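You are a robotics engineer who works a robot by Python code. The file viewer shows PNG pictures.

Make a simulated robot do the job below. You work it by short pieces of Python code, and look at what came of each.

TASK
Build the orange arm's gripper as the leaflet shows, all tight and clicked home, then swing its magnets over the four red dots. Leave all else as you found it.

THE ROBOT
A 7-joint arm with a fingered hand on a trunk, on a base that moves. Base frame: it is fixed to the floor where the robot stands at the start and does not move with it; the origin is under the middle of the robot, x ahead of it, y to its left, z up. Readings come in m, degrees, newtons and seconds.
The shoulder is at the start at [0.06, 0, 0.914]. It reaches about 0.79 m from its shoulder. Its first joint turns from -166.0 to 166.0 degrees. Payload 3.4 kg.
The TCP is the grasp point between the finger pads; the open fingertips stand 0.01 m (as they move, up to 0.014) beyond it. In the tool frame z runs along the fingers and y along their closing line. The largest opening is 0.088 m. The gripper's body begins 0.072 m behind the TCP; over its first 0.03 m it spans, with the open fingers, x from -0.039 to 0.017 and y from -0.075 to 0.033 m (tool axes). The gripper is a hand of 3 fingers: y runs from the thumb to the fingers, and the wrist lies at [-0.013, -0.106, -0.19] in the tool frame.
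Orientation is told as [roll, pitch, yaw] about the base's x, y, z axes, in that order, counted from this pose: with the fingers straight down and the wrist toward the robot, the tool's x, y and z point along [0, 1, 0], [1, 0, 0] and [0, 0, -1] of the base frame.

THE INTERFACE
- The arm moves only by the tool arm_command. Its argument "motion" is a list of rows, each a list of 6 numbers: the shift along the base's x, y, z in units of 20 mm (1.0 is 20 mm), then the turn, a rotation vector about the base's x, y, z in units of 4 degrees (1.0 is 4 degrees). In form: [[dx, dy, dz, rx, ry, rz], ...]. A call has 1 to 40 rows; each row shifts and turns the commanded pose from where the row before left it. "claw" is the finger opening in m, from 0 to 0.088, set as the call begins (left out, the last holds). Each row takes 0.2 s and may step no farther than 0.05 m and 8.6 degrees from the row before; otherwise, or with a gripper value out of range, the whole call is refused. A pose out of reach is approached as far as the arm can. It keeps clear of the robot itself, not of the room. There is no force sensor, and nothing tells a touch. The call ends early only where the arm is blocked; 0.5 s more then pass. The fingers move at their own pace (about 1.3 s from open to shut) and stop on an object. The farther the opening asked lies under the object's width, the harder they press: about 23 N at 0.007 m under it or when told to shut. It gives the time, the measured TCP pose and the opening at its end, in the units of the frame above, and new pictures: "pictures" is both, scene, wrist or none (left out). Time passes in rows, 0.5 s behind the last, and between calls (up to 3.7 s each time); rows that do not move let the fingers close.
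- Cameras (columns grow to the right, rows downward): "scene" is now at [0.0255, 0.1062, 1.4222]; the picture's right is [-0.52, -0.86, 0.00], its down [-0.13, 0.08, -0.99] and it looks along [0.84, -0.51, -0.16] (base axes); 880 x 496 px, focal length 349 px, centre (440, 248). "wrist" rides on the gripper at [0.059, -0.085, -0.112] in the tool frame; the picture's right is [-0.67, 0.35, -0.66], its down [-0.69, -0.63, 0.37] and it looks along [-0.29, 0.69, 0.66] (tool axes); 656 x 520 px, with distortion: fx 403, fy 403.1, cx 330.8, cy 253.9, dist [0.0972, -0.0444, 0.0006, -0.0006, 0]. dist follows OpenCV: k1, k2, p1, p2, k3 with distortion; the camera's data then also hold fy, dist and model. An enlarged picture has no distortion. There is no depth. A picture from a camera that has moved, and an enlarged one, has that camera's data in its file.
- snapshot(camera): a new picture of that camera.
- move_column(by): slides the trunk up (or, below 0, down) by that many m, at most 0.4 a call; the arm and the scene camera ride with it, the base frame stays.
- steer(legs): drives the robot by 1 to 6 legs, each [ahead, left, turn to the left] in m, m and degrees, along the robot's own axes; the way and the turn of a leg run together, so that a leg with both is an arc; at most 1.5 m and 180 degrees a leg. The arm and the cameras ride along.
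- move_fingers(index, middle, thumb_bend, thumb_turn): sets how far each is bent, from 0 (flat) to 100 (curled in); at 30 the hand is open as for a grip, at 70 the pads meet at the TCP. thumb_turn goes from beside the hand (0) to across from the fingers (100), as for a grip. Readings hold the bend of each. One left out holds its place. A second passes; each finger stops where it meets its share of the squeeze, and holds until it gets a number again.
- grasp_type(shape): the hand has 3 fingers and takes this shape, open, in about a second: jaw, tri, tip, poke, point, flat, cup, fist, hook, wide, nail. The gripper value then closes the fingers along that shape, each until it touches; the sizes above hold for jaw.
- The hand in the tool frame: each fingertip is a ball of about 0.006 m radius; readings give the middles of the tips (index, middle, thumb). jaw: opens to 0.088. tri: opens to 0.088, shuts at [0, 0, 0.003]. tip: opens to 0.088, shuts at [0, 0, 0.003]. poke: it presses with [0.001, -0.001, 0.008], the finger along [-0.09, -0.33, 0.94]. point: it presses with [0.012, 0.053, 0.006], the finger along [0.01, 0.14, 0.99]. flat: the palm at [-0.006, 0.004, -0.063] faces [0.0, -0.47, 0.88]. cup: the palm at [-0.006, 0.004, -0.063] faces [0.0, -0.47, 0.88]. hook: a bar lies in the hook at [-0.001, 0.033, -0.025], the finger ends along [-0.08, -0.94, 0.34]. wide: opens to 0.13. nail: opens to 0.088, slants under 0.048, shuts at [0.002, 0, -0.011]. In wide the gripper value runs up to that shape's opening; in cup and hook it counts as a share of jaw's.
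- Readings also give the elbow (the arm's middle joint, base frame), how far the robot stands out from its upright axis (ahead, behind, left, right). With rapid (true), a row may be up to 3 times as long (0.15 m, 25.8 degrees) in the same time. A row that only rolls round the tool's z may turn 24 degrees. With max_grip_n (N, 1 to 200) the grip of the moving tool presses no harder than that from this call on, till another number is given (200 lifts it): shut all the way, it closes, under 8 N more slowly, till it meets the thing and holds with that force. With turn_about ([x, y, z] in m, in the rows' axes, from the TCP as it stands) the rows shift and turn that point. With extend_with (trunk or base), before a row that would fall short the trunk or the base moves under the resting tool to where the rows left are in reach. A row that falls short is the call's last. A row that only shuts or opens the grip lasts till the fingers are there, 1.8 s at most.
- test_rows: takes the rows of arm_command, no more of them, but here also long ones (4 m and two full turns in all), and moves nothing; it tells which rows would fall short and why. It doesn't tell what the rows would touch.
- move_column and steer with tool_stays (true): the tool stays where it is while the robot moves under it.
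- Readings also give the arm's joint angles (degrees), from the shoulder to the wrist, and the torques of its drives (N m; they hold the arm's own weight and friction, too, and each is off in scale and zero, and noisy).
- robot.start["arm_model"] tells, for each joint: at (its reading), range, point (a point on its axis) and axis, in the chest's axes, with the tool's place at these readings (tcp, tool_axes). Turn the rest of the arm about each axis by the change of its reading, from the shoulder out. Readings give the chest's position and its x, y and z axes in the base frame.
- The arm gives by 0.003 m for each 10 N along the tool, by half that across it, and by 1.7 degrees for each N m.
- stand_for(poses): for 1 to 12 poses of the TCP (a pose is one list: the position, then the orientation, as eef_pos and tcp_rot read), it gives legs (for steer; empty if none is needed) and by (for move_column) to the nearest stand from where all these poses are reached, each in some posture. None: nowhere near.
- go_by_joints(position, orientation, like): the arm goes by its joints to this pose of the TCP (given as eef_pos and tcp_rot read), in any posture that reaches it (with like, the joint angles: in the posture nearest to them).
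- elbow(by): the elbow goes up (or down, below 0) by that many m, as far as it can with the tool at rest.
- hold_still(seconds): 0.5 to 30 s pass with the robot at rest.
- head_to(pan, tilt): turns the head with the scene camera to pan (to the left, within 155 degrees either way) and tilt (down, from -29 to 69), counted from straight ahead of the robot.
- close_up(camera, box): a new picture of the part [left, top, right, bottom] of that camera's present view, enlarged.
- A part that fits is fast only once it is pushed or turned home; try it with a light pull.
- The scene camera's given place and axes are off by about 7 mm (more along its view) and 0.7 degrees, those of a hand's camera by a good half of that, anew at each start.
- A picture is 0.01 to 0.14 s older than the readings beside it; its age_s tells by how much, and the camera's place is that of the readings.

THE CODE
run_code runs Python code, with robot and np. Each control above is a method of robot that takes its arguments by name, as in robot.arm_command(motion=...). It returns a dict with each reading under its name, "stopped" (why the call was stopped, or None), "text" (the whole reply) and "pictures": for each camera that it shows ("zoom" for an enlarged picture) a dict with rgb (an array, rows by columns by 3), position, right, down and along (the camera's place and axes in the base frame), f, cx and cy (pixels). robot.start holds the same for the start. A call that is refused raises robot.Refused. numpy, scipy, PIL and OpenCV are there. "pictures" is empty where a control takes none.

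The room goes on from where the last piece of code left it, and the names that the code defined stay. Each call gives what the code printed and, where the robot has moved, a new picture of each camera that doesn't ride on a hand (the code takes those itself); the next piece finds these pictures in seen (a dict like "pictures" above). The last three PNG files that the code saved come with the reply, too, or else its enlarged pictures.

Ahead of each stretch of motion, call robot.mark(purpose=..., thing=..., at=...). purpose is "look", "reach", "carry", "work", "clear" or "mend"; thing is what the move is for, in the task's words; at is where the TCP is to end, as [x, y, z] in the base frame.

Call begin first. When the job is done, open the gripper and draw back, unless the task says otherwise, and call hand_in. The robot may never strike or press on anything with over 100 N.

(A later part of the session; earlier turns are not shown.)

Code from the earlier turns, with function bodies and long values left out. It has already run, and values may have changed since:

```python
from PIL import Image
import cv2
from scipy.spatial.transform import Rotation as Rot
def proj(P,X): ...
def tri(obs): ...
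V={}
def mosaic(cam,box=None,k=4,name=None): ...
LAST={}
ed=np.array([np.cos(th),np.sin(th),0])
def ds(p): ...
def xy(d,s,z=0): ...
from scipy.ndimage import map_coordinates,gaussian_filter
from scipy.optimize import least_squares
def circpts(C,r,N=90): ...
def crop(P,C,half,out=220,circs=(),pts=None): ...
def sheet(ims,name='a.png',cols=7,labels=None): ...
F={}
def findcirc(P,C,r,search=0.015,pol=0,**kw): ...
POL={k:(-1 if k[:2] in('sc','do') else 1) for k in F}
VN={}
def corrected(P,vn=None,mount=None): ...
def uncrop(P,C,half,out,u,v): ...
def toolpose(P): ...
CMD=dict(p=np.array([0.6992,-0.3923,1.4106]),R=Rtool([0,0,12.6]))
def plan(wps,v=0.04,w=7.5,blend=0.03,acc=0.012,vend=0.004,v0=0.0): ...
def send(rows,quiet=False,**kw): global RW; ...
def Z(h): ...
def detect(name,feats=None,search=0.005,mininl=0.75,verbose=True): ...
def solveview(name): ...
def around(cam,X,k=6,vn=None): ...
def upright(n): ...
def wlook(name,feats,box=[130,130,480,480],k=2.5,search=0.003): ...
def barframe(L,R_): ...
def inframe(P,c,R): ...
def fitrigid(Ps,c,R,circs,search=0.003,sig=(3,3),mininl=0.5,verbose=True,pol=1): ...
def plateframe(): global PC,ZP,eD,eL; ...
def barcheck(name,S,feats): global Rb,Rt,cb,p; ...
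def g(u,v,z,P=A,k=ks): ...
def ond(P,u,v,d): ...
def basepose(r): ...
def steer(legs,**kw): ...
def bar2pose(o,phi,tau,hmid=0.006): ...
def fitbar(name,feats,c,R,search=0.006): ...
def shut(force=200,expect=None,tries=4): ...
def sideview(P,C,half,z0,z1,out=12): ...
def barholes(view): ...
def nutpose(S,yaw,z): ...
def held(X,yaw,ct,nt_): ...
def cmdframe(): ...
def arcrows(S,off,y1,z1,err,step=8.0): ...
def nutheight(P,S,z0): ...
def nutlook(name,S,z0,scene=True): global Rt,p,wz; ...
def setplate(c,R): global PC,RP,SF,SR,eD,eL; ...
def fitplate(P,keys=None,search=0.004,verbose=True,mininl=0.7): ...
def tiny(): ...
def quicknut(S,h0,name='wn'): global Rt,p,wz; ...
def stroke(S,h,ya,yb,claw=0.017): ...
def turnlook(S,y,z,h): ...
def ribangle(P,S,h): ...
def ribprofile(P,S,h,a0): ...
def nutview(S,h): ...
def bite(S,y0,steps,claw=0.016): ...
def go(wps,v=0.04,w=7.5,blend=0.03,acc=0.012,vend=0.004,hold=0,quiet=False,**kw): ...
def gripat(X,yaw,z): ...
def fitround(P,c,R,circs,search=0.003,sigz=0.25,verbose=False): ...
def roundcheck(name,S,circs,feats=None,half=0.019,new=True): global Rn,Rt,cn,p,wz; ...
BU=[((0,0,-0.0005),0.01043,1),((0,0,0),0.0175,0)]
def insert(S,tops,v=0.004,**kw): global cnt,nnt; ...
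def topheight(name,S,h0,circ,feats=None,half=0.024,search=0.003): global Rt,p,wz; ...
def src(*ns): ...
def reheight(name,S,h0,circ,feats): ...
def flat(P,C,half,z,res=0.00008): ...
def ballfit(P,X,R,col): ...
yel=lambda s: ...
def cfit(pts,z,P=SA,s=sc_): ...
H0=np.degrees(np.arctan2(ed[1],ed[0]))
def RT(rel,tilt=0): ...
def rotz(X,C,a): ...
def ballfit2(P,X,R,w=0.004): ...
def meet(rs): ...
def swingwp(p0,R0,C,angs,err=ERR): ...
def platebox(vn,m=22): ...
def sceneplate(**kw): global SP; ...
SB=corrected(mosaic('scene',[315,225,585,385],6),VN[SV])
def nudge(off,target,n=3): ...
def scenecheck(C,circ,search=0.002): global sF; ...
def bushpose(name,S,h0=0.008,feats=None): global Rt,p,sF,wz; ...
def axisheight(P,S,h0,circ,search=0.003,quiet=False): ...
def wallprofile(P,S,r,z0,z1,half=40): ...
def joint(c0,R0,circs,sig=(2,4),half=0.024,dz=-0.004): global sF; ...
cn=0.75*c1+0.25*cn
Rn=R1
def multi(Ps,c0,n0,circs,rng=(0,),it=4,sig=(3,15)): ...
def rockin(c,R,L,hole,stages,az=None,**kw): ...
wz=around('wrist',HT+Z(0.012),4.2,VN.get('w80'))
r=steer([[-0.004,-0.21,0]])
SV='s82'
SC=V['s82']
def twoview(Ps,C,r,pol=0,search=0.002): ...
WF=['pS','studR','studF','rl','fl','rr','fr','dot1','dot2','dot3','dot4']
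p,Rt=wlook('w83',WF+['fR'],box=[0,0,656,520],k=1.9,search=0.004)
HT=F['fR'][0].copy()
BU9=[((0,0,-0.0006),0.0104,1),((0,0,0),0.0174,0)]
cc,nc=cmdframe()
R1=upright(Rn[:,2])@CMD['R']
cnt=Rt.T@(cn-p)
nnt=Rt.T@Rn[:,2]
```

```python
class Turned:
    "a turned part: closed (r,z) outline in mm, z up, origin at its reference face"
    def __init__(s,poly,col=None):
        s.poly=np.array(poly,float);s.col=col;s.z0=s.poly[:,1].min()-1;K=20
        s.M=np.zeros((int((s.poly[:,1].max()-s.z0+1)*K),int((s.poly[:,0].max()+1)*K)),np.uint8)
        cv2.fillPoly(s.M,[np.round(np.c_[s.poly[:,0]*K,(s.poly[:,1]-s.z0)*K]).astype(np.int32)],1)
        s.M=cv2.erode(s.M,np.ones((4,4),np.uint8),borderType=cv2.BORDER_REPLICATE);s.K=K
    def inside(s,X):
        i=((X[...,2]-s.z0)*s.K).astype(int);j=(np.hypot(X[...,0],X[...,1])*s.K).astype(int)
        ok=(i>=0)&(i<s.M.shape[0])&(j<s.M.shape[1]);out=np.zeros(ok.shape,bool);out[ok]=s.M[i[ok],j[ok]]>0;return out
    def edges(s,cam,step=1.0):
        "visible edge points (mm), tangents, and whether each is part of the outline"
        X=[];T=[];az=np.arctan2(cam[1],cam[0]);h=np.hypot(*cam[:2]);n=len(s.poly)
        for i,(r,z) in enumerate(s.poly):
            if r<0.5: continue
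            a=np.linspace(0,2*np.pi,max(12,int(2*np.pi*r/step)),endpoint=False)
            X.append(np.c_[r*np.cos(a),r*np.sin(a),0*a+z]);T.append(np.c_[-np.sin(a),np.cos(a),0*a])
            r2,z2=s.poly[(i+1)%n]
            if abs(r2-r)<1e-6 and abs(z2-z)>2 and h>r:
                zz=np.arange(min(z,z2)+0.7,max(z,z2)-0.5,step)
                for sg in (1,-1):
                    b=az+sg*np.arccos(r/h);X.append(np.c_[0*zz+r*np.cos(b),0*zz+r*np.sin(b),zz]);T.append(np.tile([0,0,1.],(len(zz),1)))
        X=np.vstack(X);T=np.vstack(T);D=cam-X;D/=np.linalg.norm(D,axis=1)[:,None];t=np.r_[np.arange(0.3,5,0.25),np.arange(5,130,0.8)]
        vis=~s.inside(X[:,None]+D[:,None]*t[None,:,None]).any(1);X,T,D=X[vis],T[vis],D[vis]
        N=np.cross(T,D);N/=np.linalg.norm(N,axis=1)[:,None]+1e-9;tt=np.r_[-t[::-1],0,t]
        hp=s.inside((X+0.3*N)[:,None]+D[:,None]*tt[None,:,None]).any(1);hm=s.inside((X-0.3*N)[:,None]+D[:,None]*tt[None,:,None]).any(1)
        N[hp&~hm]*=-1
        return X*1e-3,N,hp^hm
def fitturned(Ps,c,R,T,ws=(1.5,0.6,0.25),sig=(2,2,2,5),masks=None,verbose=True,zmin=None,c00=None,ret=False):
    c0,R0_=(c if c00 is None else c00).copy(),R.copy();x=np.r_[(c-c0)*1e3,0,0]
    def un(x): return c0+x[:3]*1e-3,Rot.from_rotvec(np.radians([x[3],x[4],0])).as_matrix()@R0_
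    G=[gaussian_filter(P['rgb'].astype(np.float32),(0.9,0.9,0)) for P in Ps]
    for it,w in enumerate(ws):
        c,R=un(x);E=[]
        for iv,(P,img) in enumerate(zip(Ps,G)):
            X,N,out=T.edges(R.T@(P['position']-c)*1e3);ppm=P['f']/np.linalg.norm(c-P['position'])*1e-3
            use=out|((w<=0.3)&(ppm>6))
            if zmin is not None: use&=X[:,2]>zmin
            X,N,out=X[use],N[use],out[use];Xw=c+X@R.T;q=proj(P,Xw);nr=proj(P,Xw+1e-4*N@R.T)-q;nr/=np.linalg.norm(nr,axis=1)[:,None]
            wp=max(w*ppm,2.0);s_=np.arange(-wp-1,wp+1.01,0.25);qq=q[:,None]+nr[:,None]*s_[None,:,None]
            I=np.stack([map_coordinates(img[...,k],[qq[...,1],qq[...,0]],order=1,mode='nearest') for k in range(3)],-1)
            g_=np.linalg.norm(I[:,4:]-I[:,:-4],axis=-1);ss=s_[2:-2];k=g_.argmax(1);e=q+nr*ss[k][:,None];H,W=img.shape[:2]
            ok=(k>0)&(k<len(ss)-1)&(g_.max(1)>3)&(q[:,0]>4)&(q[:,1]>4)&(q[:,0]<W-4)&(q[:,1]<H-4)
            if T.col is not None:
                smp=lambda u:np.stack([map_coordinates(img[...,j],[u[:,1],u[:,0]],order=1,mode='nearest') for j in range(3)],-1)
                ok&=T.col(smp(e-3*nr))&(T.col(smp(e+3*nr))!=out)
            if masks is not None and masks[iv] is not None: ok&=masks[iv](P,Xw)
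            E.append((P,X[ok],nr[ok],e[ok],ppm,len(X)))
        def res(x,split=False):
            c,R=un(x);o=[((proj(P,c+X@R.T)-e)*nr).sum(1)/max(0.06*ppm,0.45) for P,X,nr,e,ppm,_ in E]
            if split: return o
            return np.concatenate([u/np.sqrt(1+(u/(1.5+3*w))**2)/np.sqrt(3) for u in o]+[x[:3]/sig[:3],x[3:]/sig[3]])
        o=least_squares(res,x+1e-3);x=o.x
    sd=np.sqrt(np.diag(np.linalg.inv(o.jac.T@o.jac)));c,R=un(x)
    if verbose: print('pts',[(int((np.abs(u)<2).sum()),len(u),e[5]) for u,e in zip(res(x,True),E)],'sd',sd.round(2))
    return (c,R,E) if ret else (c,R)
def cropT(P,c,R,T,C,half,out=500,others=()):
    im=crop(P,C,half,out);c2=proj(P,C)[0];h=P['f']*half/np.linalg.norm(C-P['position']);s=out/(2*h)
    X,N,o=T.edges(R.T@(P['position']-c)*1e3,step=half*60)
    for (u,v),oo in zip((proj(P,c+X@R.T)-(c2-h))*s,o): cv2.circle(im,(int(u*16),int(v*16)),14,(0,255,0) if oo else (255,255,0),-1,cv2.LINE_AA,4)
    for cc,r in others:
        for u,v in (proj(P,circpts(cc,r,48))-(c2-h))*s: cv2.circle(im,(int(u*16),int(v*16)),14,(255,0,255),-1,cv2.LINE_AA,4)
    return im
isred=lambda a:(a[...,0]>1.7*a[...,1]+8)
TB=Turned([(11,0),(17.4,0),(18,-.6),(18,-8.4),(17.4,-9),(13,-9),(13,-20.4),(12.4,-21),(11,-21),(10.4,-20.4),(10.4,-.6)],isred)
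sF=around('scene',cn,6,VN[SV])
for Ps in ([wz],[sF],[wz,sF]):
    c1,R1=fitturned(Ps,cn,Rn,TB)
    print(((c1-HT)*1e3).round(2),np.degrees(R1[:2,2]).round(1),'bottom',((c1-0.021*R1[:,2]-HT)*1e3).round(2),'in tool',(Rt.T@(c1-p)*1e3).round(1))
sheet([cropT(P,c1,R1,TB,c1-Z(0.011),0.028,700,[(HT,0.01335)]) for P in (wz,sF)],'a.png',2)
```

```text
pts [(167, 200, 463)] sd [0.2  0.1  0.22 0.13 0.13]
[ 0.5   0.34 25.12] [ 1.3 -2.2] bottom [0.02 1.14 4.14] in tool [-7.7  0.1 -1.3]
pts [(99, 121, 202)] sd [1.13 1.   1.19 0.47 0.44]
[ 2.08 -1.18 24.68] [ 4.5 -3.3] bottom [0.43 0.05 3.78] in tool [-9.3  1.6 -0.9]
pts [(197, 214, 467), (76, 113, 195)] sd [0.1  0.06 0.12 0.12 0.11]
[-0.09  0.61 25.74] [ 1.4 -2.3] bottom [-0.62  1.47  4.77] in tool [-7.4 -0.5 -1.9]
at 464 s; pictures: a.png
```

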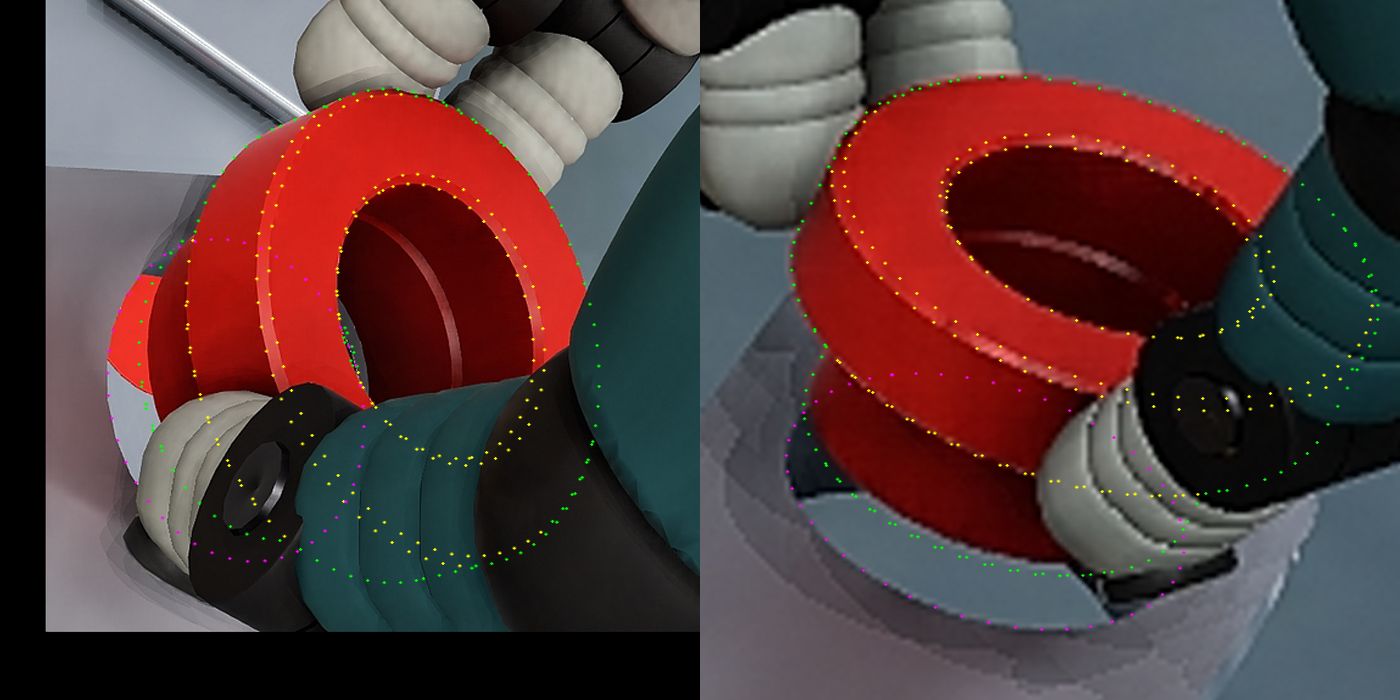

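```python
for zl in (18.0,18.5,19.0,19.4):
    TB=Turned([(11,0),(17.4,0),(18,-.6),(18,-8.4),(17.4,-9),(13,-9),(13,-zl),(13-(20-zl),-20),(10.9,-20),(10.4,-19.4),(10.4,-.6)],isred)
    c1,R1=fitturned([wz,sF],cn,Rn,TB)
    print(zl,((c1-HT)*1e3).round(2),np.degrees(R1[:2,2]).round(1),'bottom',((c1-0.020*R1[:,2]-HT)*1e3).round(2),'in tool',(Rt.T@(c1-p)*1e3).round(1))
zl=18.8;TB=Turned([(11,0),(17.4,0),(18,-.6),(18,-8.4),(17.4,-9),(13,-9),(13,-zl),(13-(20-zl),-20),(10.9,-20),(10.4,-19.4),(10.4,-.6)],isred)
c1,R1=fitturned([wz,sF],cn,Rn,TB)
sheet([cropT(P,c1,R1,TB,c1-Z(0.011),0.028,600,[(HT,0.01335)]) for P in (wz,sF)],'a.png',2)
```

```text
pts [(231, 245, 475), (75, 102, 201)] sd [0.08 0.04 0.1  0.1  0.09]
18.0 [ 0.09  0.51 25.54] [ 1.3 -2.3] bottom [-0.36  1.32  5.56] in tool [-7.5 -0.3 -1.7]
pts [(224, 240, 463), (80, 120, 190)] sd [0.09 0.05 0.1  0.1  0.09]
18.5 [ 0.09  0.51 25.53] [ 1.3 -2.3] bottom [-0.35  1.33  5.55] in tool [-7.5 -0.3 -1.7]
pts [(225, 243, 464), (107, 120, 193)] sd [0.08 0.04 0.09 0.09 0.09]
19.0 [ 0.13  0.49 25.49] [ 1.2 -2.4] bottom [-0.3   1.33  5.51] in tool [-7.5 -0.3 -1.7]
pts [(228, 244, 474), (117, 120, 194)] sd [0.07 0.04 0.08 0.09 0.09]
19.4 [-0.02  0.57 25.68] [ 1.4 -2.3] bottom [-0.5   1.37  5.7 ] in tool [-7.4 -0.4 -1.9]
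pts [(221, 241, 464), (93, 119, 192)] sd [0.09 0.05 0.1  0.1  0.09]
at 464 s; pictures: a.png
```

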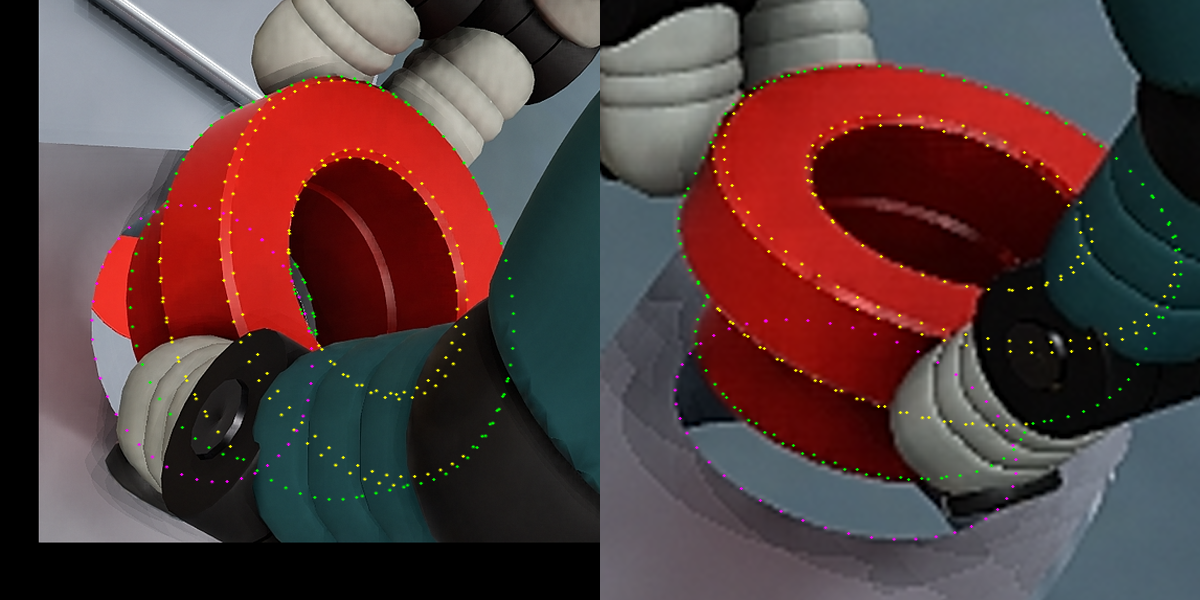

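```python
TB=Turned([(11,0),(17.4,0),(18,-.6),(18,-8.4),(17.4,-9),(13,-9),(13,-19.4),(12.4,-20),(11,-20),(10.4,-19.4),(10.4,-.6)],isred)
cn=HT+np.array([0.15,0.5,25.5])*1e-3;Rn=upright(np.array([np.radians(1.35),np.radians(-2.3),0.9989])).T
def partlook(name,T,L,feats,c0=None,R0=None,half=0.028,dz=-0.011,hole=0.01335,k=4.2,scene=True,out=500,**kw):
    global p,Rt,cn,Rn,wz,sF,cnt,nnt
    p,Rt=wlook(name,feats,box=[0,0,656,520],k=1.9,search=0.0025)
    if c0 is None: c0=p+Rt@cnt;R0=upright(Rt@nnt).T
    wz=around('wrist',c0+Z(dz),k,VN.get(name));Ps=[wz]
    if scene: sF=around('scene',c0+Z(dz),6,VN[SV]);Ps.append(sF)
    cn,Rn=fitturned(Ps,c0,R0,T,**kw);cnt=Rt.T@(cn-p);nnt=Rt.T@Rn[:,2];B=cn-L*Rn[:,2]-HT
    print('top',((cn-HT)*1e3).round(2),'tilt',np.degrees(Rn[:2,2]).round(1),'bottom',(B*1e3).round(2),'in tool',(cnt*1e3).round(1))
    sheet([cropT(P,cn,Rn,T,cn+Z(dz),half,out,[(HT,hole)]) for P in Ps],'a.png',2);return B
insert(HT,[0.0215],v=0.003)
B=partlook('w85',TB,0.02,WF)
if np.linalg.norm(B[:2])<0.0008:
    insert(HT,[0.0205,0.0128],v=0.003)
    B=partlook('w86',TB,0.02,WF,zmin=-0.0095)
```

```text
t 465.3 cmd [ 0.8794 -0.7697  1.0322] [-2.3 -1.1  2.7] | eef-cmd [-0.2 -1.3 -0.8] cam-cmd [-0.5 -2.   0.6] [-0.1  -0.01 -0.12] gap 0.0282 bend [60.0, 56.0, 57.0, 100.0]
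   q [69.6, 32.8, 15.0, 78.2, 26.2, 45.1, -64.2] tq [0.66, -11.49, 0.78, -5.37, 0.26, -0.27, 0.16] trunk 0.024 tips [[4.9, 17.5, 2.9], [-9.5, 21.3, 2.9], [0.3, -21.2, 2.1]]
w85 noise [-0.23 -0.03 -0.77  0.06  0.08  0.03] res {'rr': 0.03, 'fr': 0.02, 'dot2': 0.15}
w85 true-cmd [-0.82 -1.86 -0.42] [-0.04  0.07 -0.09]
pts [(224, 240, 474), (115, 118, 194)] sd [0.08 0.05 0.09 0.09 0.09]
top [-0.56 -0.45 22.19] tilt [ 0.3 -0. ] bottom [-0.67 -0.44  2.19] in tool [-7.5 -0.4 -1.8]
at 465 s; pictures: scene, a.png
```

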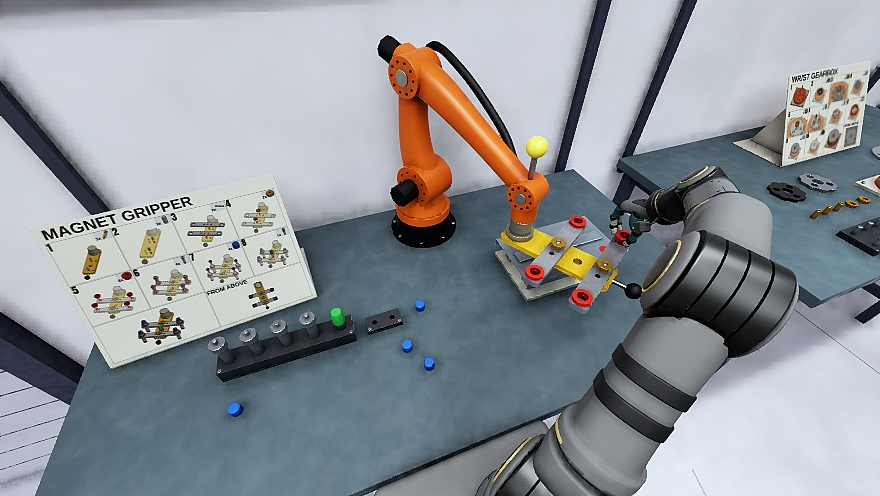

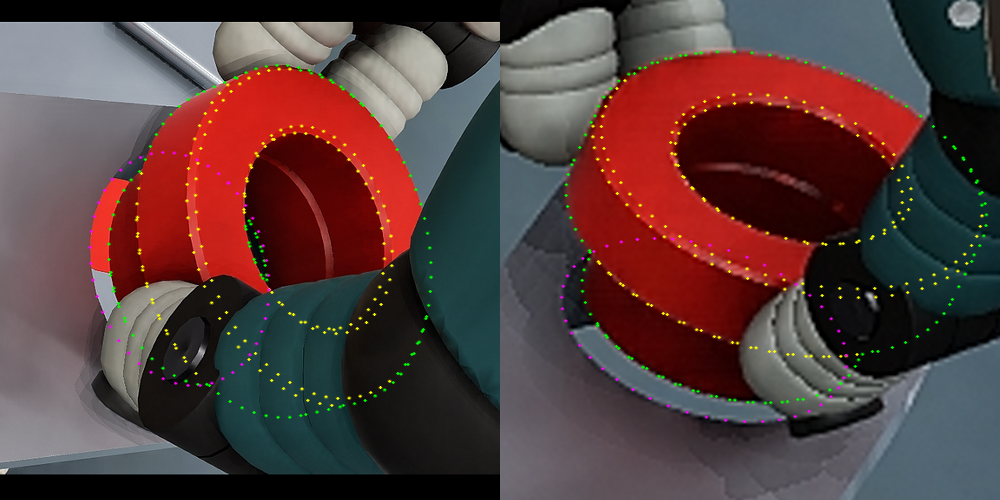

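```python
insert(HT,[0.0210,0.0172],v=0.002)
B=partlook('w86',TB,0.02,WF,zmin=-0.017)
if np.linalg.norm(Rn[:2,2])<np.radians(2.5) and B[2]<-0.0015:
    insert(HT,[0.0128],v=0.003)
    B=partlook('w87',TB,0.02,WF,zmin=-0.0095)
```

```text
t 466.5 cmd [ 0.88   -0.7692  1.0272] [-2.4 -1.5  2.7] | eef-cmd [-0.1 -1.3 -0.6] cam-cmd [-1.9 -1.5 -0.4] [-0.14 -0.05 -0.09] gap 0.0277 bend [60.0, 57.0, 56.0, 100.0]
   q [70.0, 32.9, 15.5, 79.3, 27.0, 43.8, -65.3] tq [0.38, -10.43, 0.67, -5.47, 0.23, -0.35, 0.23] trunk 0.024 tips [[4.9, 17.5, 2.9], [-10.2, 20.9, 2.5], [0.3, -21.2, 2.1]]
w86 noise [ 1.39  0.08 -0.    0.04 -0.04  0.02] res {'rr': 0.04, 'fr': 0.01, 'dot2': 0.09}
w86 true-cmd [-0.36 -1.27 -0.49] [-0.1  -0.07 -0.08]
pts [(193, 206, 407), (68, 71, 128)] sd [0.13 0.07 0.14 0.13 0.12]
top [ 0.28  0.85 17.28] tilt [-0.3  1.4] bottom [ 0.37  0.36 -2.71] in tool [-7.2 -0.5 -1.9]
t 467.7 cmd [ 0.8797 -0.77    1.0229] [-1.  -1.3  2.7] | eef-cmd [-0.8  0.1 -0.1] cam-cmd [-0.6 -1.2 -0.1] [-0.2  -0.01 -0.02] gap 0.0262 bend [62.0, 58.0, 58.0, 100.0]
   q [70.2, 33.9, 15.5, 78.4, 27.2, 44.8, -65.1] tq [1.08, -11.4, 0.75, -5.43, 0.22, -0.24, 0.17] trunk 0.024 tips [[4.7, 15.2, 2.8], [-9.9, 19.9, 2.6], [-0.7, -20.1, 1.4]]
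w87 noise [-0.19  0.45 -0.31  0.01 -0.   -0.04] res {'rr': 0.03, 'fr': 0.03, 'dot2': 0.01}
w87 true-cmd [-0.83 -0.79 -0.37] [-0.19 -0.01 -0.06]
pts [(179, 199, 414), (63, 74, 131)] sd [0.14 0.08 0.15 0.13 0.12]
top [-0.8  -0.28 12.99] tilt [-0.  -1.3] bottom [-0.79  0.19 -7.  ] in tool [-7.9 -0.9 -2. ]
at 468 s; pictures: scene, a.png
```

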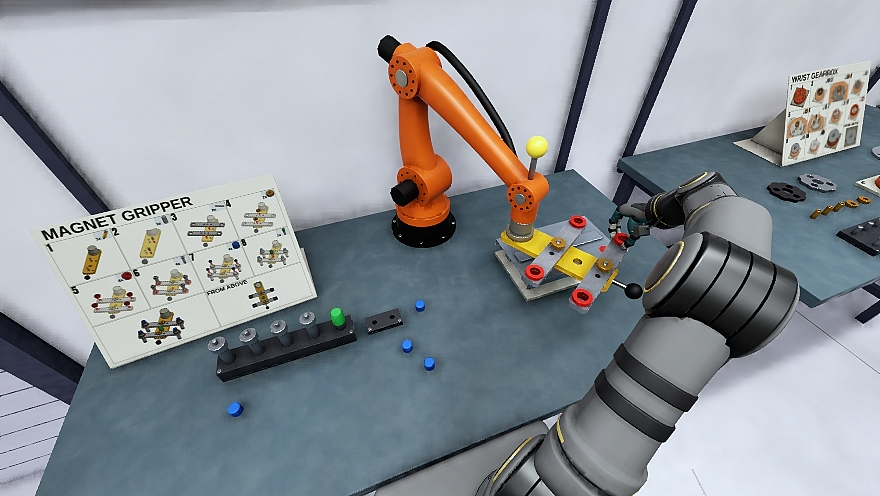

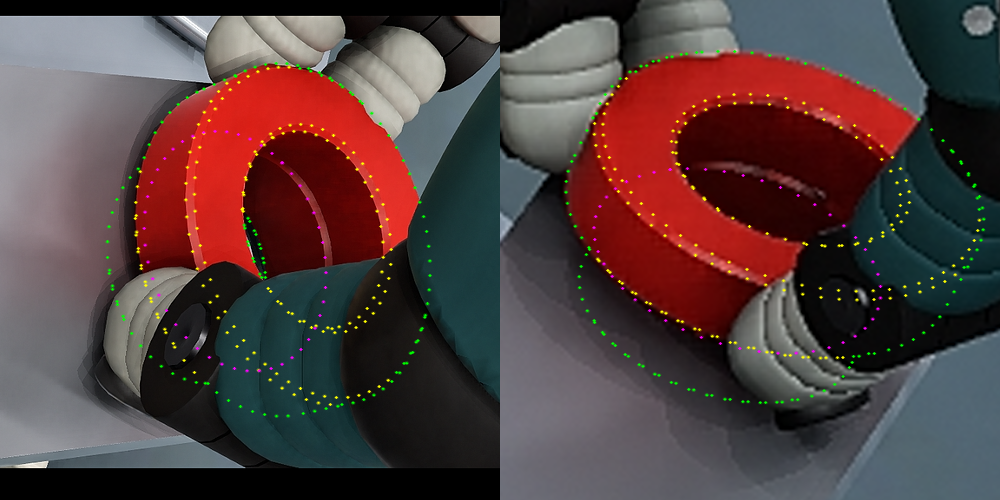

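```python
SC=V['s82']
C=xy(0.311,0.46,0.94)
sheet([crop(P,C,0.075,750) for P in (SB,SC)],'a.png',2)
```

```text
at 468 s; pictures: a.png
```

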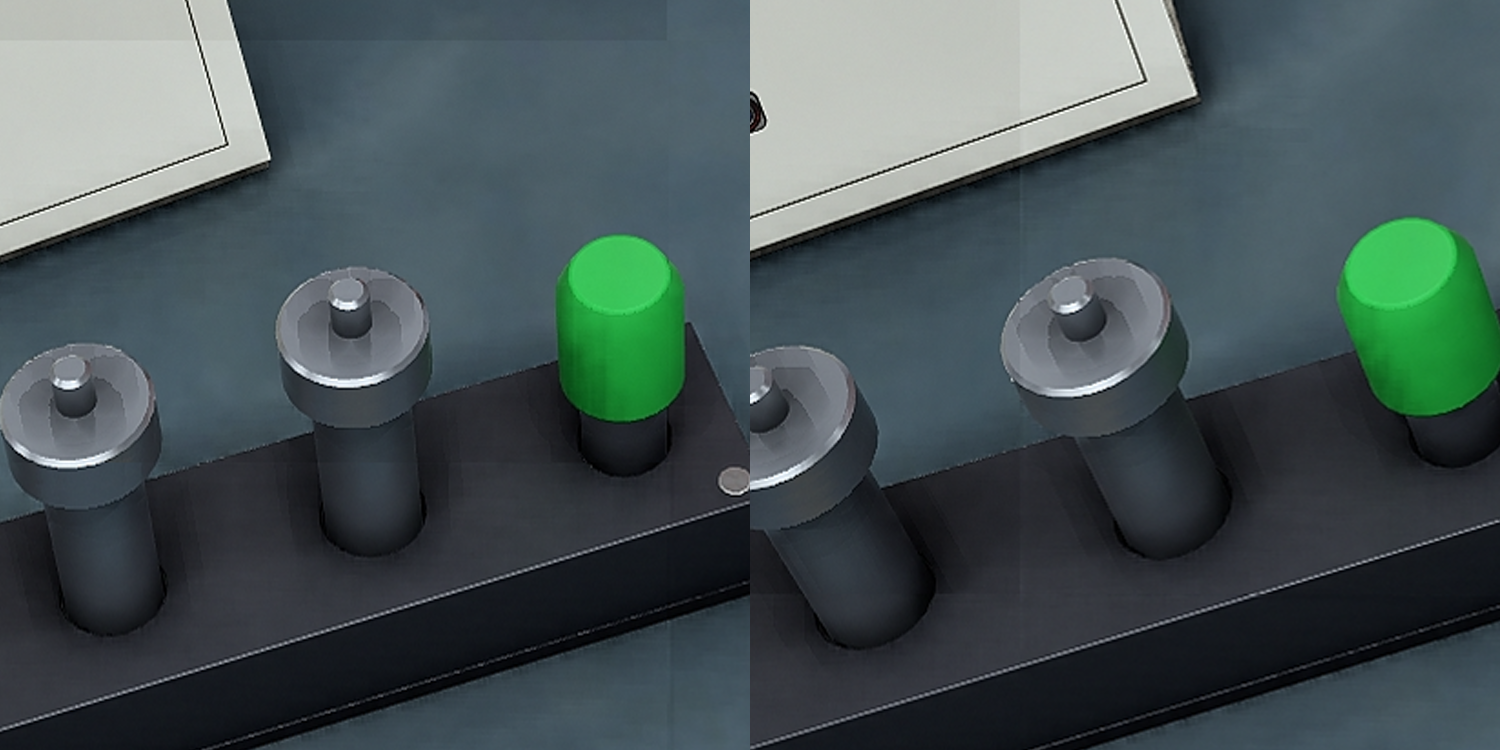

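```python
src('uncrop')
def tri2(C,half,out,a,b,Ps=None):
    Ps=Ps or (SB,SC);return tri([(Ps[0],*uncrop(Ps[0],C,half,out,*a)),(Ps[1],*uncrop(Ps[1],C,half,out,b[0]-out,b[1]))])
for nm,a,b in (('pin',(348,291),(1069,292)),('head',(352,323),(1086,323)),('hole',(372,514),(1172,508)),('sens',(620,273),(1400,264)),('shole',(624,440),(1458,425))):
    X,e=tri2(C,0.075,750,a,b);print(nm,ds(X).round(4),np.round(e,4))
Xh=tri2(C,0.075,750,(352,323),(1086,323))[0];Xs=tri2(C,0.075,750,(620,273),(1400,264))[0];Xp=tri2(C,0.075,750,(348,291),(1069,292))[0]
for nm,X,r in(('head',Xh,0.0135),('pin',Xp,0.003),('sens',Xs,0.0093)):
    o=twoview([SB,SC],X,r,0,0.001);print(nm,o and (ds(o[0]).round(4),o[1],o[2]))
ims=[]
for X in (Xh,Xs):
    im=sideview(SB,X,0.022,0.865,0.985,out=8)
    for z in range(870,985,10):
        y=int((985-z)*8);cv2.line(im,(0,y),(12,y),(255,255,0),1);cv2.putText(im,str(z),(14,y+4),cv2.FONT_HERSHEY_SIMPLEX,0.4,(255,255,0),1)
    ims.append(cv2.resize(im,(352,960)))
sheet(ims,'a.png',2)
```

```text
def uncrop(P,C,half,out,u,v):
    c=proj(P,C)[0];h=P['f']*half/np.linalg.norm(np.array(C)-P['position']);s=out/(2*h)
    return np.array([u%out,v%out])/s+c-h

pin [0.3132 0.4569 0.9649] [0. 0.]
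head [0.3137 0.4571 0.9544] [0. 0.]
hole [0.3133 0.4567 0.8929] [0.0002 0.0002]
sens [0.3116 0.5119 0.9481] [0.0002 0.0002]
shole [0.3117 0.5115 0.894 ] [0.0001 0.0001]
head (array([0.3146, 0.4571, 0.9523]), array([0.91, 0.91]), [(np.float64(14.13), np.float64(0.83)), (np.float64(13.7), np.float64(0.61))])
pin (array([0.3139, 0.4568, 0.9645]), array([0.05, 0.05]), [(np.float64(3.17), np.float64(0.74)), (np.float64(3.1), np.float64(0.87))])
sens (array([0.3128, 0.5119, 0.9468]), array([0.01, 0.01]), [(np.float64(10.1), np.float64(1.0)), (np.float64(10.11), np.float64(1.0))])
at 468 s; pictures: a.png
```

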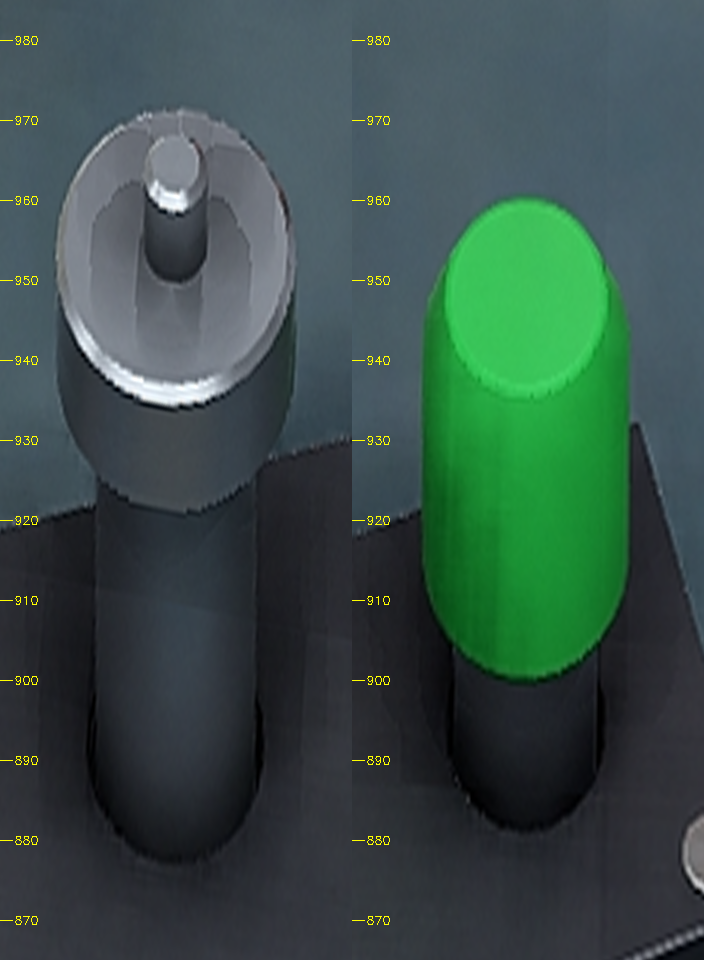

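```python
def mkmag(th=14,L=88,ph=11,c=1.0,cb=1.0): return Turned([(0,ph),(3.2,ph),(4,ph-.8),(4,0),(15-c,0),(15,-c),(15,-th+c),(15-c,-th),(10,-th),(10,-L+cb),(10-cb,-L),(0,-L)])
for th,ph in ((14,10),(14,11),(15,10),(15,11),(14,12),(16,10)):
    T_=mkmag(th=th,ph=ph);c1,R1=fitturned([SB,SC],xy(0.3137,0.457,0.954),np.eye(3),T_,ws=(1.5,0.8,0.5),zmin=-0.055)
    print(th,ph,ds(c1).round(4),np.degrees(R1[:2,2]).round(1))
TM=mkmag(th=15,ph=11);MAG={};ims=[]
for i,s_ in enumerate((0.457,0.402,0.347,0.292)):
    c1,R1=fitturned([SB,SC],xy(0.3137,s_,0.954),np.eye(3),TM,ws=(2.5,1.5,0.8,0.5),zmin=-0.055);MAG[i+1]=(c1,R1)
    print(i+1,ds(c1).round(4),np.degrees(R1[:2,2]).round(1));ims.append(cropT(SC,c1,R1,TM,c1-Z(0.025),0.04,380))
ims+=[cropT(SB,*MAG[i],TM,MAG[i][0]-Z(0.025),0.04,380) for i in MAG]
sheet(ims,'a.png',4)
```

```text
pts [(142, 168, 178), (130, 162, 179)] sd [0.14 0.05 0.14 0.1  0.26]
14 10 [0.3132 0.4569 0.9552] [-0.2 -0. ]
pts [(142, 168, 178), (130, 162, 179)] sd [0.14 0.05 0.14 0.1  0.26]
14 11 [0.3132 0.4569 0.9552] [-0.2 -0. ]
pts [(146, 171, 178), (146, 164, 180)] sd [0.14 0.05 0.13 0.09 0.25]
15 10 [0.3133 0.4569 0.9552] [0.1 0. ]
pts [(146, 171, 178), (146, 164, 180)] sd [0.14 0.05 0.13 0.09 0.25]
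15 11 [0.3133 0.4569 0.9552] [0.1 0. ]
pts [(142, 168, 178), (130, 162, 179)] sd [0.14 0.05 0.14 0.1  0.26]
14 12 [0.3132 0.4569 0.9552] [-0.2 -0. ]
pts [(133, 166, 178), (133, 160, 180)] sd [0.16 0.06 0.15 0.11 0.28]
16 10 [0.3135 0.4569 0.9551] [0.3 0.1]
pts [(147, 171, 178), (146, 165, 180)] sd [0.14 0.05 0.13 0.09 0.25]
1 [0.3133 0.4569 0.9552] [0.1 0. ]
pts [(150, 167, 178), (165, 172, 180)] sd [0.13 0.06 0.13 0.12 0.25]
2 [0.3137 0.402  0.9553] [-0.1 -0.1]
pts [(150, 159, 175), (161, 172, 184)] sd [0.12 0.07 0.12 0.14 0.25]
3 [0.3141 0.347  0.9553] [0.1 0.1]
pts [(147, 167, 179), (181, 192, 193)] sd [0.1  0.08 0.11 0.15 0.22]
4 [0.3147 0.292  0.9552] [0.2 0.1]
at 468 s; pictures: a.png
```

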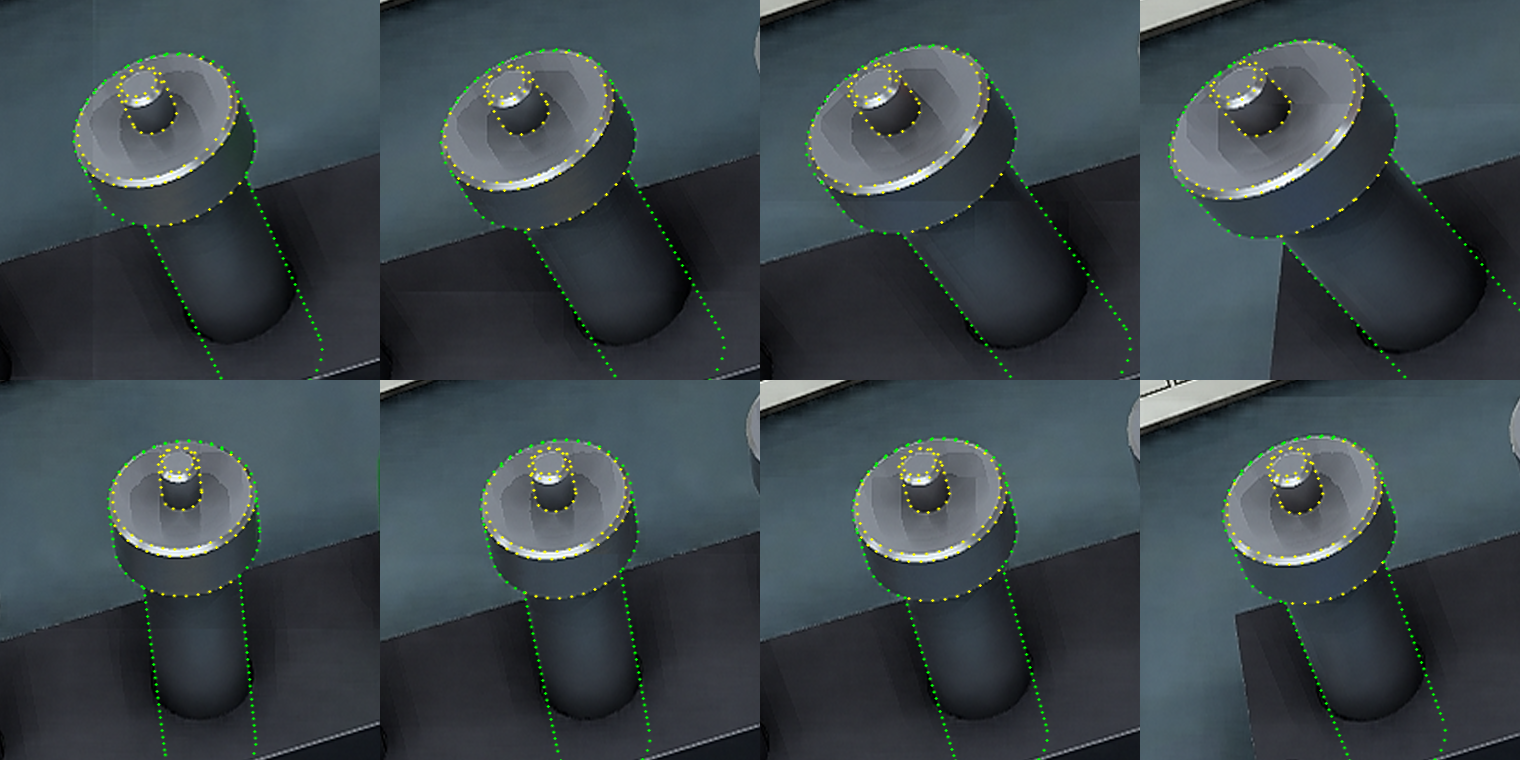

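```python
TM=mkmag(th=14.8,ph=9.8,L=90)
ER=np.array([-0.0008,-0.0012,-0.0004]);MO=np.array([-0.0025,-0.0006,-0.0045])
Rg=RT(10);pg=MAG[1][0]-Rg@MO-ER
robot.mark(purpose='reach',thing='first magnet',at=[float(x) for x in pg])
wps=[CMD['p']+Z(0.045),(xy(0.205,0.95,1.075),RT(-8)),(xy(0.25,0.70,1.06),RT(0)),(pg+Z(0.07),Rg),(pg,Rg)]
rows=[[0.]*6]*2+plan(wps,v=0.045,blend=0.03,vend=0.003)
t=robot.test_rows(motion=rows)['text'];print(len(rows),t)
def maglook(name,i):
    global p,Rt,wz
    p,Rt=wlook(name,['sc1','sc2','sc3','sc4'],box=[0,0,656,520],k=1.9,search=0.003)
    wz=around('wrist',MAG[i][0]-Z(0.02),3,VN.get(name));c1,R1=fitturned([wz],*MAG[i],TM,ws=(3,1.5,0.6,0.25),sig=(1,1,1,0.3),zmin=-0.055)
    off=Rt.T@(c1-p);print('shift',((c1-MAG[i][0])*1e3).round(1),'in tool',(off*1e3).round(1))
    Image.fromarray(np.hstack([cv2.resize(V[name]['rgb'],(630,500),interpolation=cv2.INTER_AREA),cropT(wz,c1,R1,TM,c1-Z(0.02),0.035,500)])).save('a.png');return off
if t.startswith('every row'):
    send(rows,claw=0.05)
    off=maglook('w88',1)
    PK=['pS','studR','studF','rl','fl']
    sceneplate(keys=PK,mininl=0.6)
    for k in('rR','fR','fL','rL'): axisheight(SP,F[k][0],0.009,BU[0])
```

```text
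23 every row is in reach
fingertips at the last pose, as now bent (base frame): [[0.83, -0.094, 0.948], [0.841, -0.106, 0.948], [0.8, -0.113, 0.949]]
t 474.4 cmd [ 0.819  -0.1031  0.9511] [ 0.   0.  22.7] | eef-cmd [-0.3 -1.2 -0.1] cam-cmd [-0.4 -1.  -0.8] [-0.18  0.03  0.02] gap 0.0483 bend [48.0, 48.0, 49.0, 100.0]
   q [102.2, -37.6, 124.3, 105.7, 43.6, 20.3, -9.4] tq [1.0, 8.89, -3.68, -4.27, 0.0, -0.53, 0.17] trunk 0.024 tips [[5.0, 31.5, 3.3], [-9.1, 30.7, 3.0], [0.3, -31.6, 1.9]]
w88 noise [ 0.01  0.01  0.    0.   -0.    0.  ] res {'sc3': 0.0}
w88 true-cmd [-0.36 -0.99 -0.76] [-0.18  0.03  0.02]
pts [(243, 282, 352)] sd [0.08 0.02 0.08 0.04 0.08]
shift [ 0.3 -0.  -0.7] in tool [-2.7 -0.8 -4.2]
plate moved [-0.06 -0.03 -0.  ] total [ 105.6 -204.1] 30.31 {'pS': 0.07, 'studR': 0.06, 'studF': 0.05, 'rl': 0.04, 'fl': 0.03}
top 9.23 side 0.33 r 10.29 inl 1.0
top 8.89 side 0.5 r 10.3 inl 1.0
top 9.42 side 0.1 r 10.33 inl 1.0
top 9.3 side 0.21 r 10.34 inl 1.0
at 474 s; pictures: scene, a.png
```

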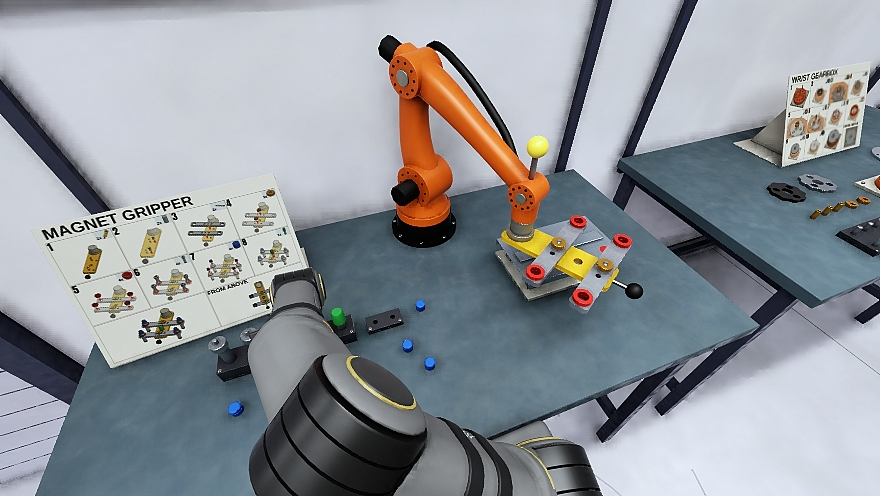

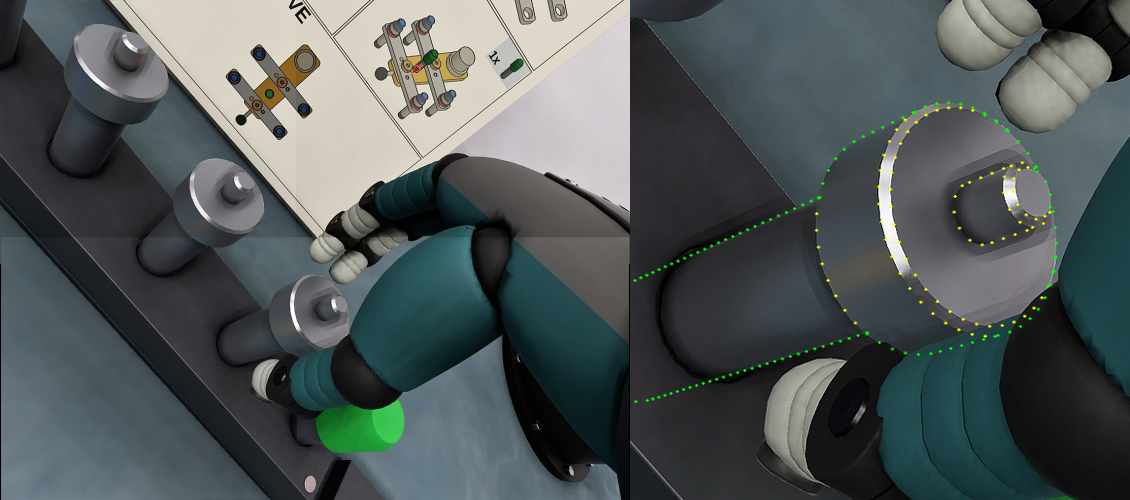

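```python
send([[0.]*6]*3,claw=0.0175)
if LAST['finger_gap']>0.026: send([[0.]*6]*2)
robot.mark(purpose='carry',thing='first magnet',at=[float(x) for x in F['rR'][0]+Z(0.0195)])
go([CMD['p']+Z(0.055)],v=0.012,acc=0.004,vend=0.008)
p,Rt=toolpose(corrected(dict(RW,cam='wrist')))
c0=p+Rt@off;wz=around('wrist',c0-Z(0.04),2.6);p,Rt=toolpose(wz)
c1,R1=fitturned([wz],p+Rt@off,np.eye(3),TM,ws=(3,1.5,0.6,0.25),sig=(2,2,1,3),zmin=-0.075)
print((Rt.T@(c1-p)*1e3).round(1),np.degrees(R1[:2,2]).round(2))
Image.fromarray(cropT(wz,c1,R1,TM,c1-Z(0.035),0.045,900)).save('a.png')
```

```text
t 476.2 cmd [ 0.819  -0.1031  0.9511] [ 0.   0.  22.7] | eef-cmd [-0.3 -1.2 -0.1] cam-cmd [-0.4 -0.9 -0.8] [-0.18  0.03  0.  ] gap 0.0231 bend [61.0, 59.0, 59.0, 100.0]
   q [102.2, -37.6, 124.3, 105.7, 43.6, 20.3, -9.4] tq [0.7, 8.49, -3.65, -4.45, 0.02, -0.54, 0.22] trunk 0.024 tips [[5.3, 17.4, 2.6], [-9.0, 18.8, 2.8], [0.0, -17.0, 2.2]]
t 478.0 cmd [ 0.819  -0.1031  1.0061] [ 0.   0.  22.7] | eef-cmd [-1.5 -0.5 -0.5] cam-cmd [-0.6 -2.   0.2] [-0.21  0.06  0.02] gap 0.0216 bend [61.0, 59.0, 60.0, 100.0]
   q [95.2, -34.8, 114.2, 102.9, 38.0, 28.9, -4.9] tq [1.02, 7.63, -3.96, -5.68, 0.08, -0.65, 0.17] trunk 0.024 tips [[5.3, 16.1, 2.5], [-9.0, 18.6, 1.8], [-0.5, -18.3, 2.4]]
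pts [(169, 215, 396)] sd [0.14 0.03 0.15 0.05 0.17]
[-3.7 -0.2 -4.4] [ 0.13 -0.92]
at 478 s; pictures: scene, a.png
```

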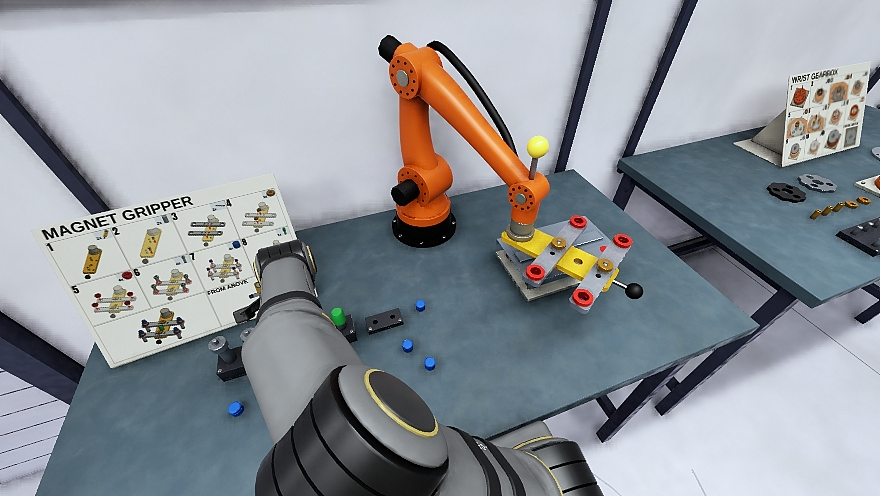

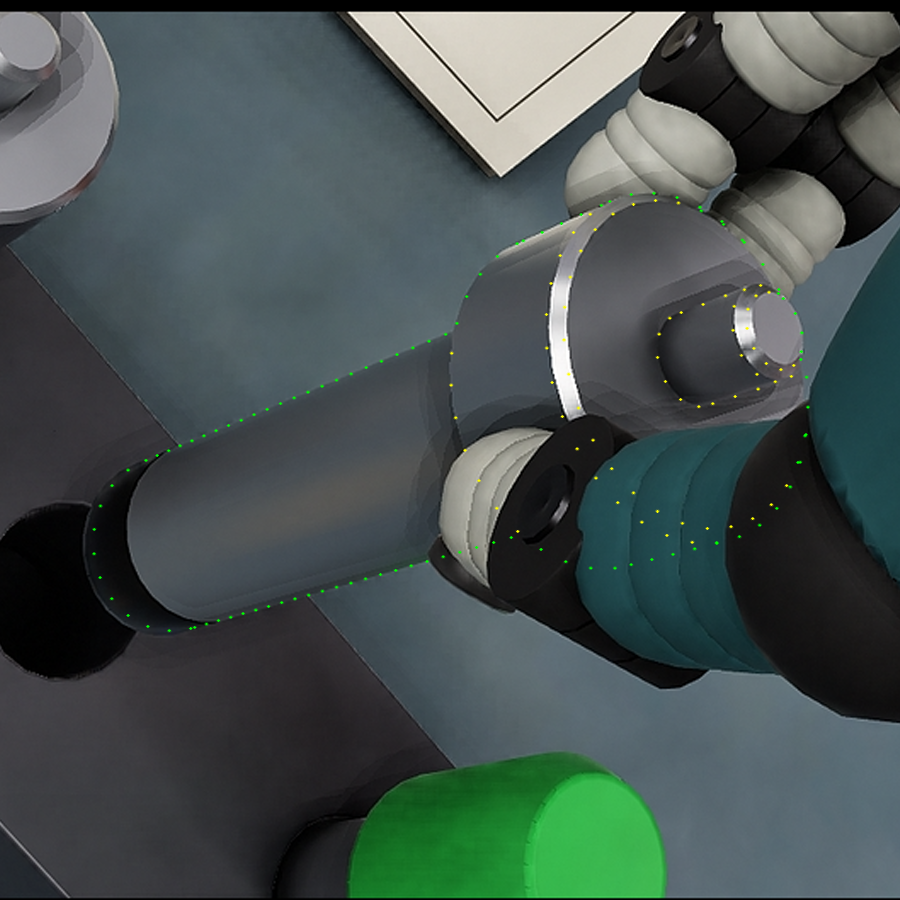

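```python
Q=inframe(wz,c1,R1)
b=np.arctan2(*Q['position'][[1,0]]);a=b+np.radians(np.linspace(-50,50,41));zs=np.arange(-0.070,-0.100,-0.0001)
X=0.01*np.c_[np.cos(a),np.sin(a),0*a][None]+zs[:,None,None]*Z(1.);q=proj(Q,X.reshape(-1,3)).reshape(len(zs),len(a),2).astype(np.float32)
im=cv2.remap(Q['rgb'],q[...,0],q[...,1],cv2.INTER_CUBIC).astype(float).mean(2)
for j in (2,10,20,30,38):
    g_=np.gradient(gaussian_filter(im[:,j],3));print(j,round(zs[g_[:150].argmin()]*1e3,1),round(zs[150+np.abs(g_[150:]).argmax()]*1e3,1))
tiny()
```

```text
2 -81.1 -92.5
10 -81.1 -91.8
20 -81.0 -91.7
30 -81.1 -91.8
38 -81.2 -92.0
at 478 s; pictures: t.png
```

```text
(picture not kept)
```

```python
LM=0.0927
TM=Turned([(0,9.8),(3.1,9.8),(4,8.9),(4,0),(14,0),(15,-1),(15,-13.8),(14,-14.8),(10,-14.8),(10,-81),(10,-91.7),(9,-92.7),(0,-92.7)])
cnt=Rt.T@(c1-p);nnt=Rt.T@R1[:,2]
def carrymag(key,rel,via):
    global HT
    HT=F[key][0]+Z(0.009);pt,Rp=held(HT+Z(LM+0.005),H0+rel,cnt,nnt);pt=pt-ER
    return go(via+[(pt+Z(0.022),Rp),(pt,Rp)],v=0.04,acc=0.008,vend=0.003,blend=0.025)
carrymag('rR',-15,[np.r_[CMD['p'][:2],1.075],(xy(0.255,0.70,1.135),RT(0)),(xy(0.205,0.90,1.14),RT(-10)),(xy(0.225,1.05,1.14),RT(-15))])
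def magfit(name,**kw): return partlook(name,TM,LM,WF,half=0.045,dz=-0.045,hole=0.011,k=2.6,out=600,ws=(3,1.5,0.6,0.25),sig=(2,2,1,3),**kw)
B=magfit('w89')
```

```text
t 484.0 cmd [ 0.9543 -0.7058  1.1142] [-1.1  0.4 -2.3] | eef-cmd [-0.8 -1.7 -1. ] cam-cmd [-1.8 -1.9 -0.6] [-0.24 -0.27  0.03] gap 0.0215 bend [61.0, 59.0, 60.0, 100.0]
   q [53.5, 34.0, 11.6, 60.2, 13.1, 54.2, -35.9] tq [0.83, -12.97, 0.71, -6.12, 0.36, -0.63, 0.2] trunk 0.024 tips [[5.3, 16.1, 2.5], [-9.0, 18.6, 1.8], [-0.5, -18.3, 2.4]]
w89 noise [ 0.91  0.25  0.04  0.02 -0.02 -0.02] res {'rr': 0.03, 'dot3': 0.03}
w89 true-cmd [-0.85 -1.7  -0.58] [-0.22 -0.28  0.01]
pts [(259, 333, 482), (176, 260, 319)] sd [0.09 0.06 0.1  0.03 0.04]
top [-0.13 -1.01 97.45] tilt [-0.6 -0.3] bottom [ 0.79 -0.51  4.75] in tool [-4.3 -0.2 -4.3]
at 484 s; pictures: scene, a.png
```

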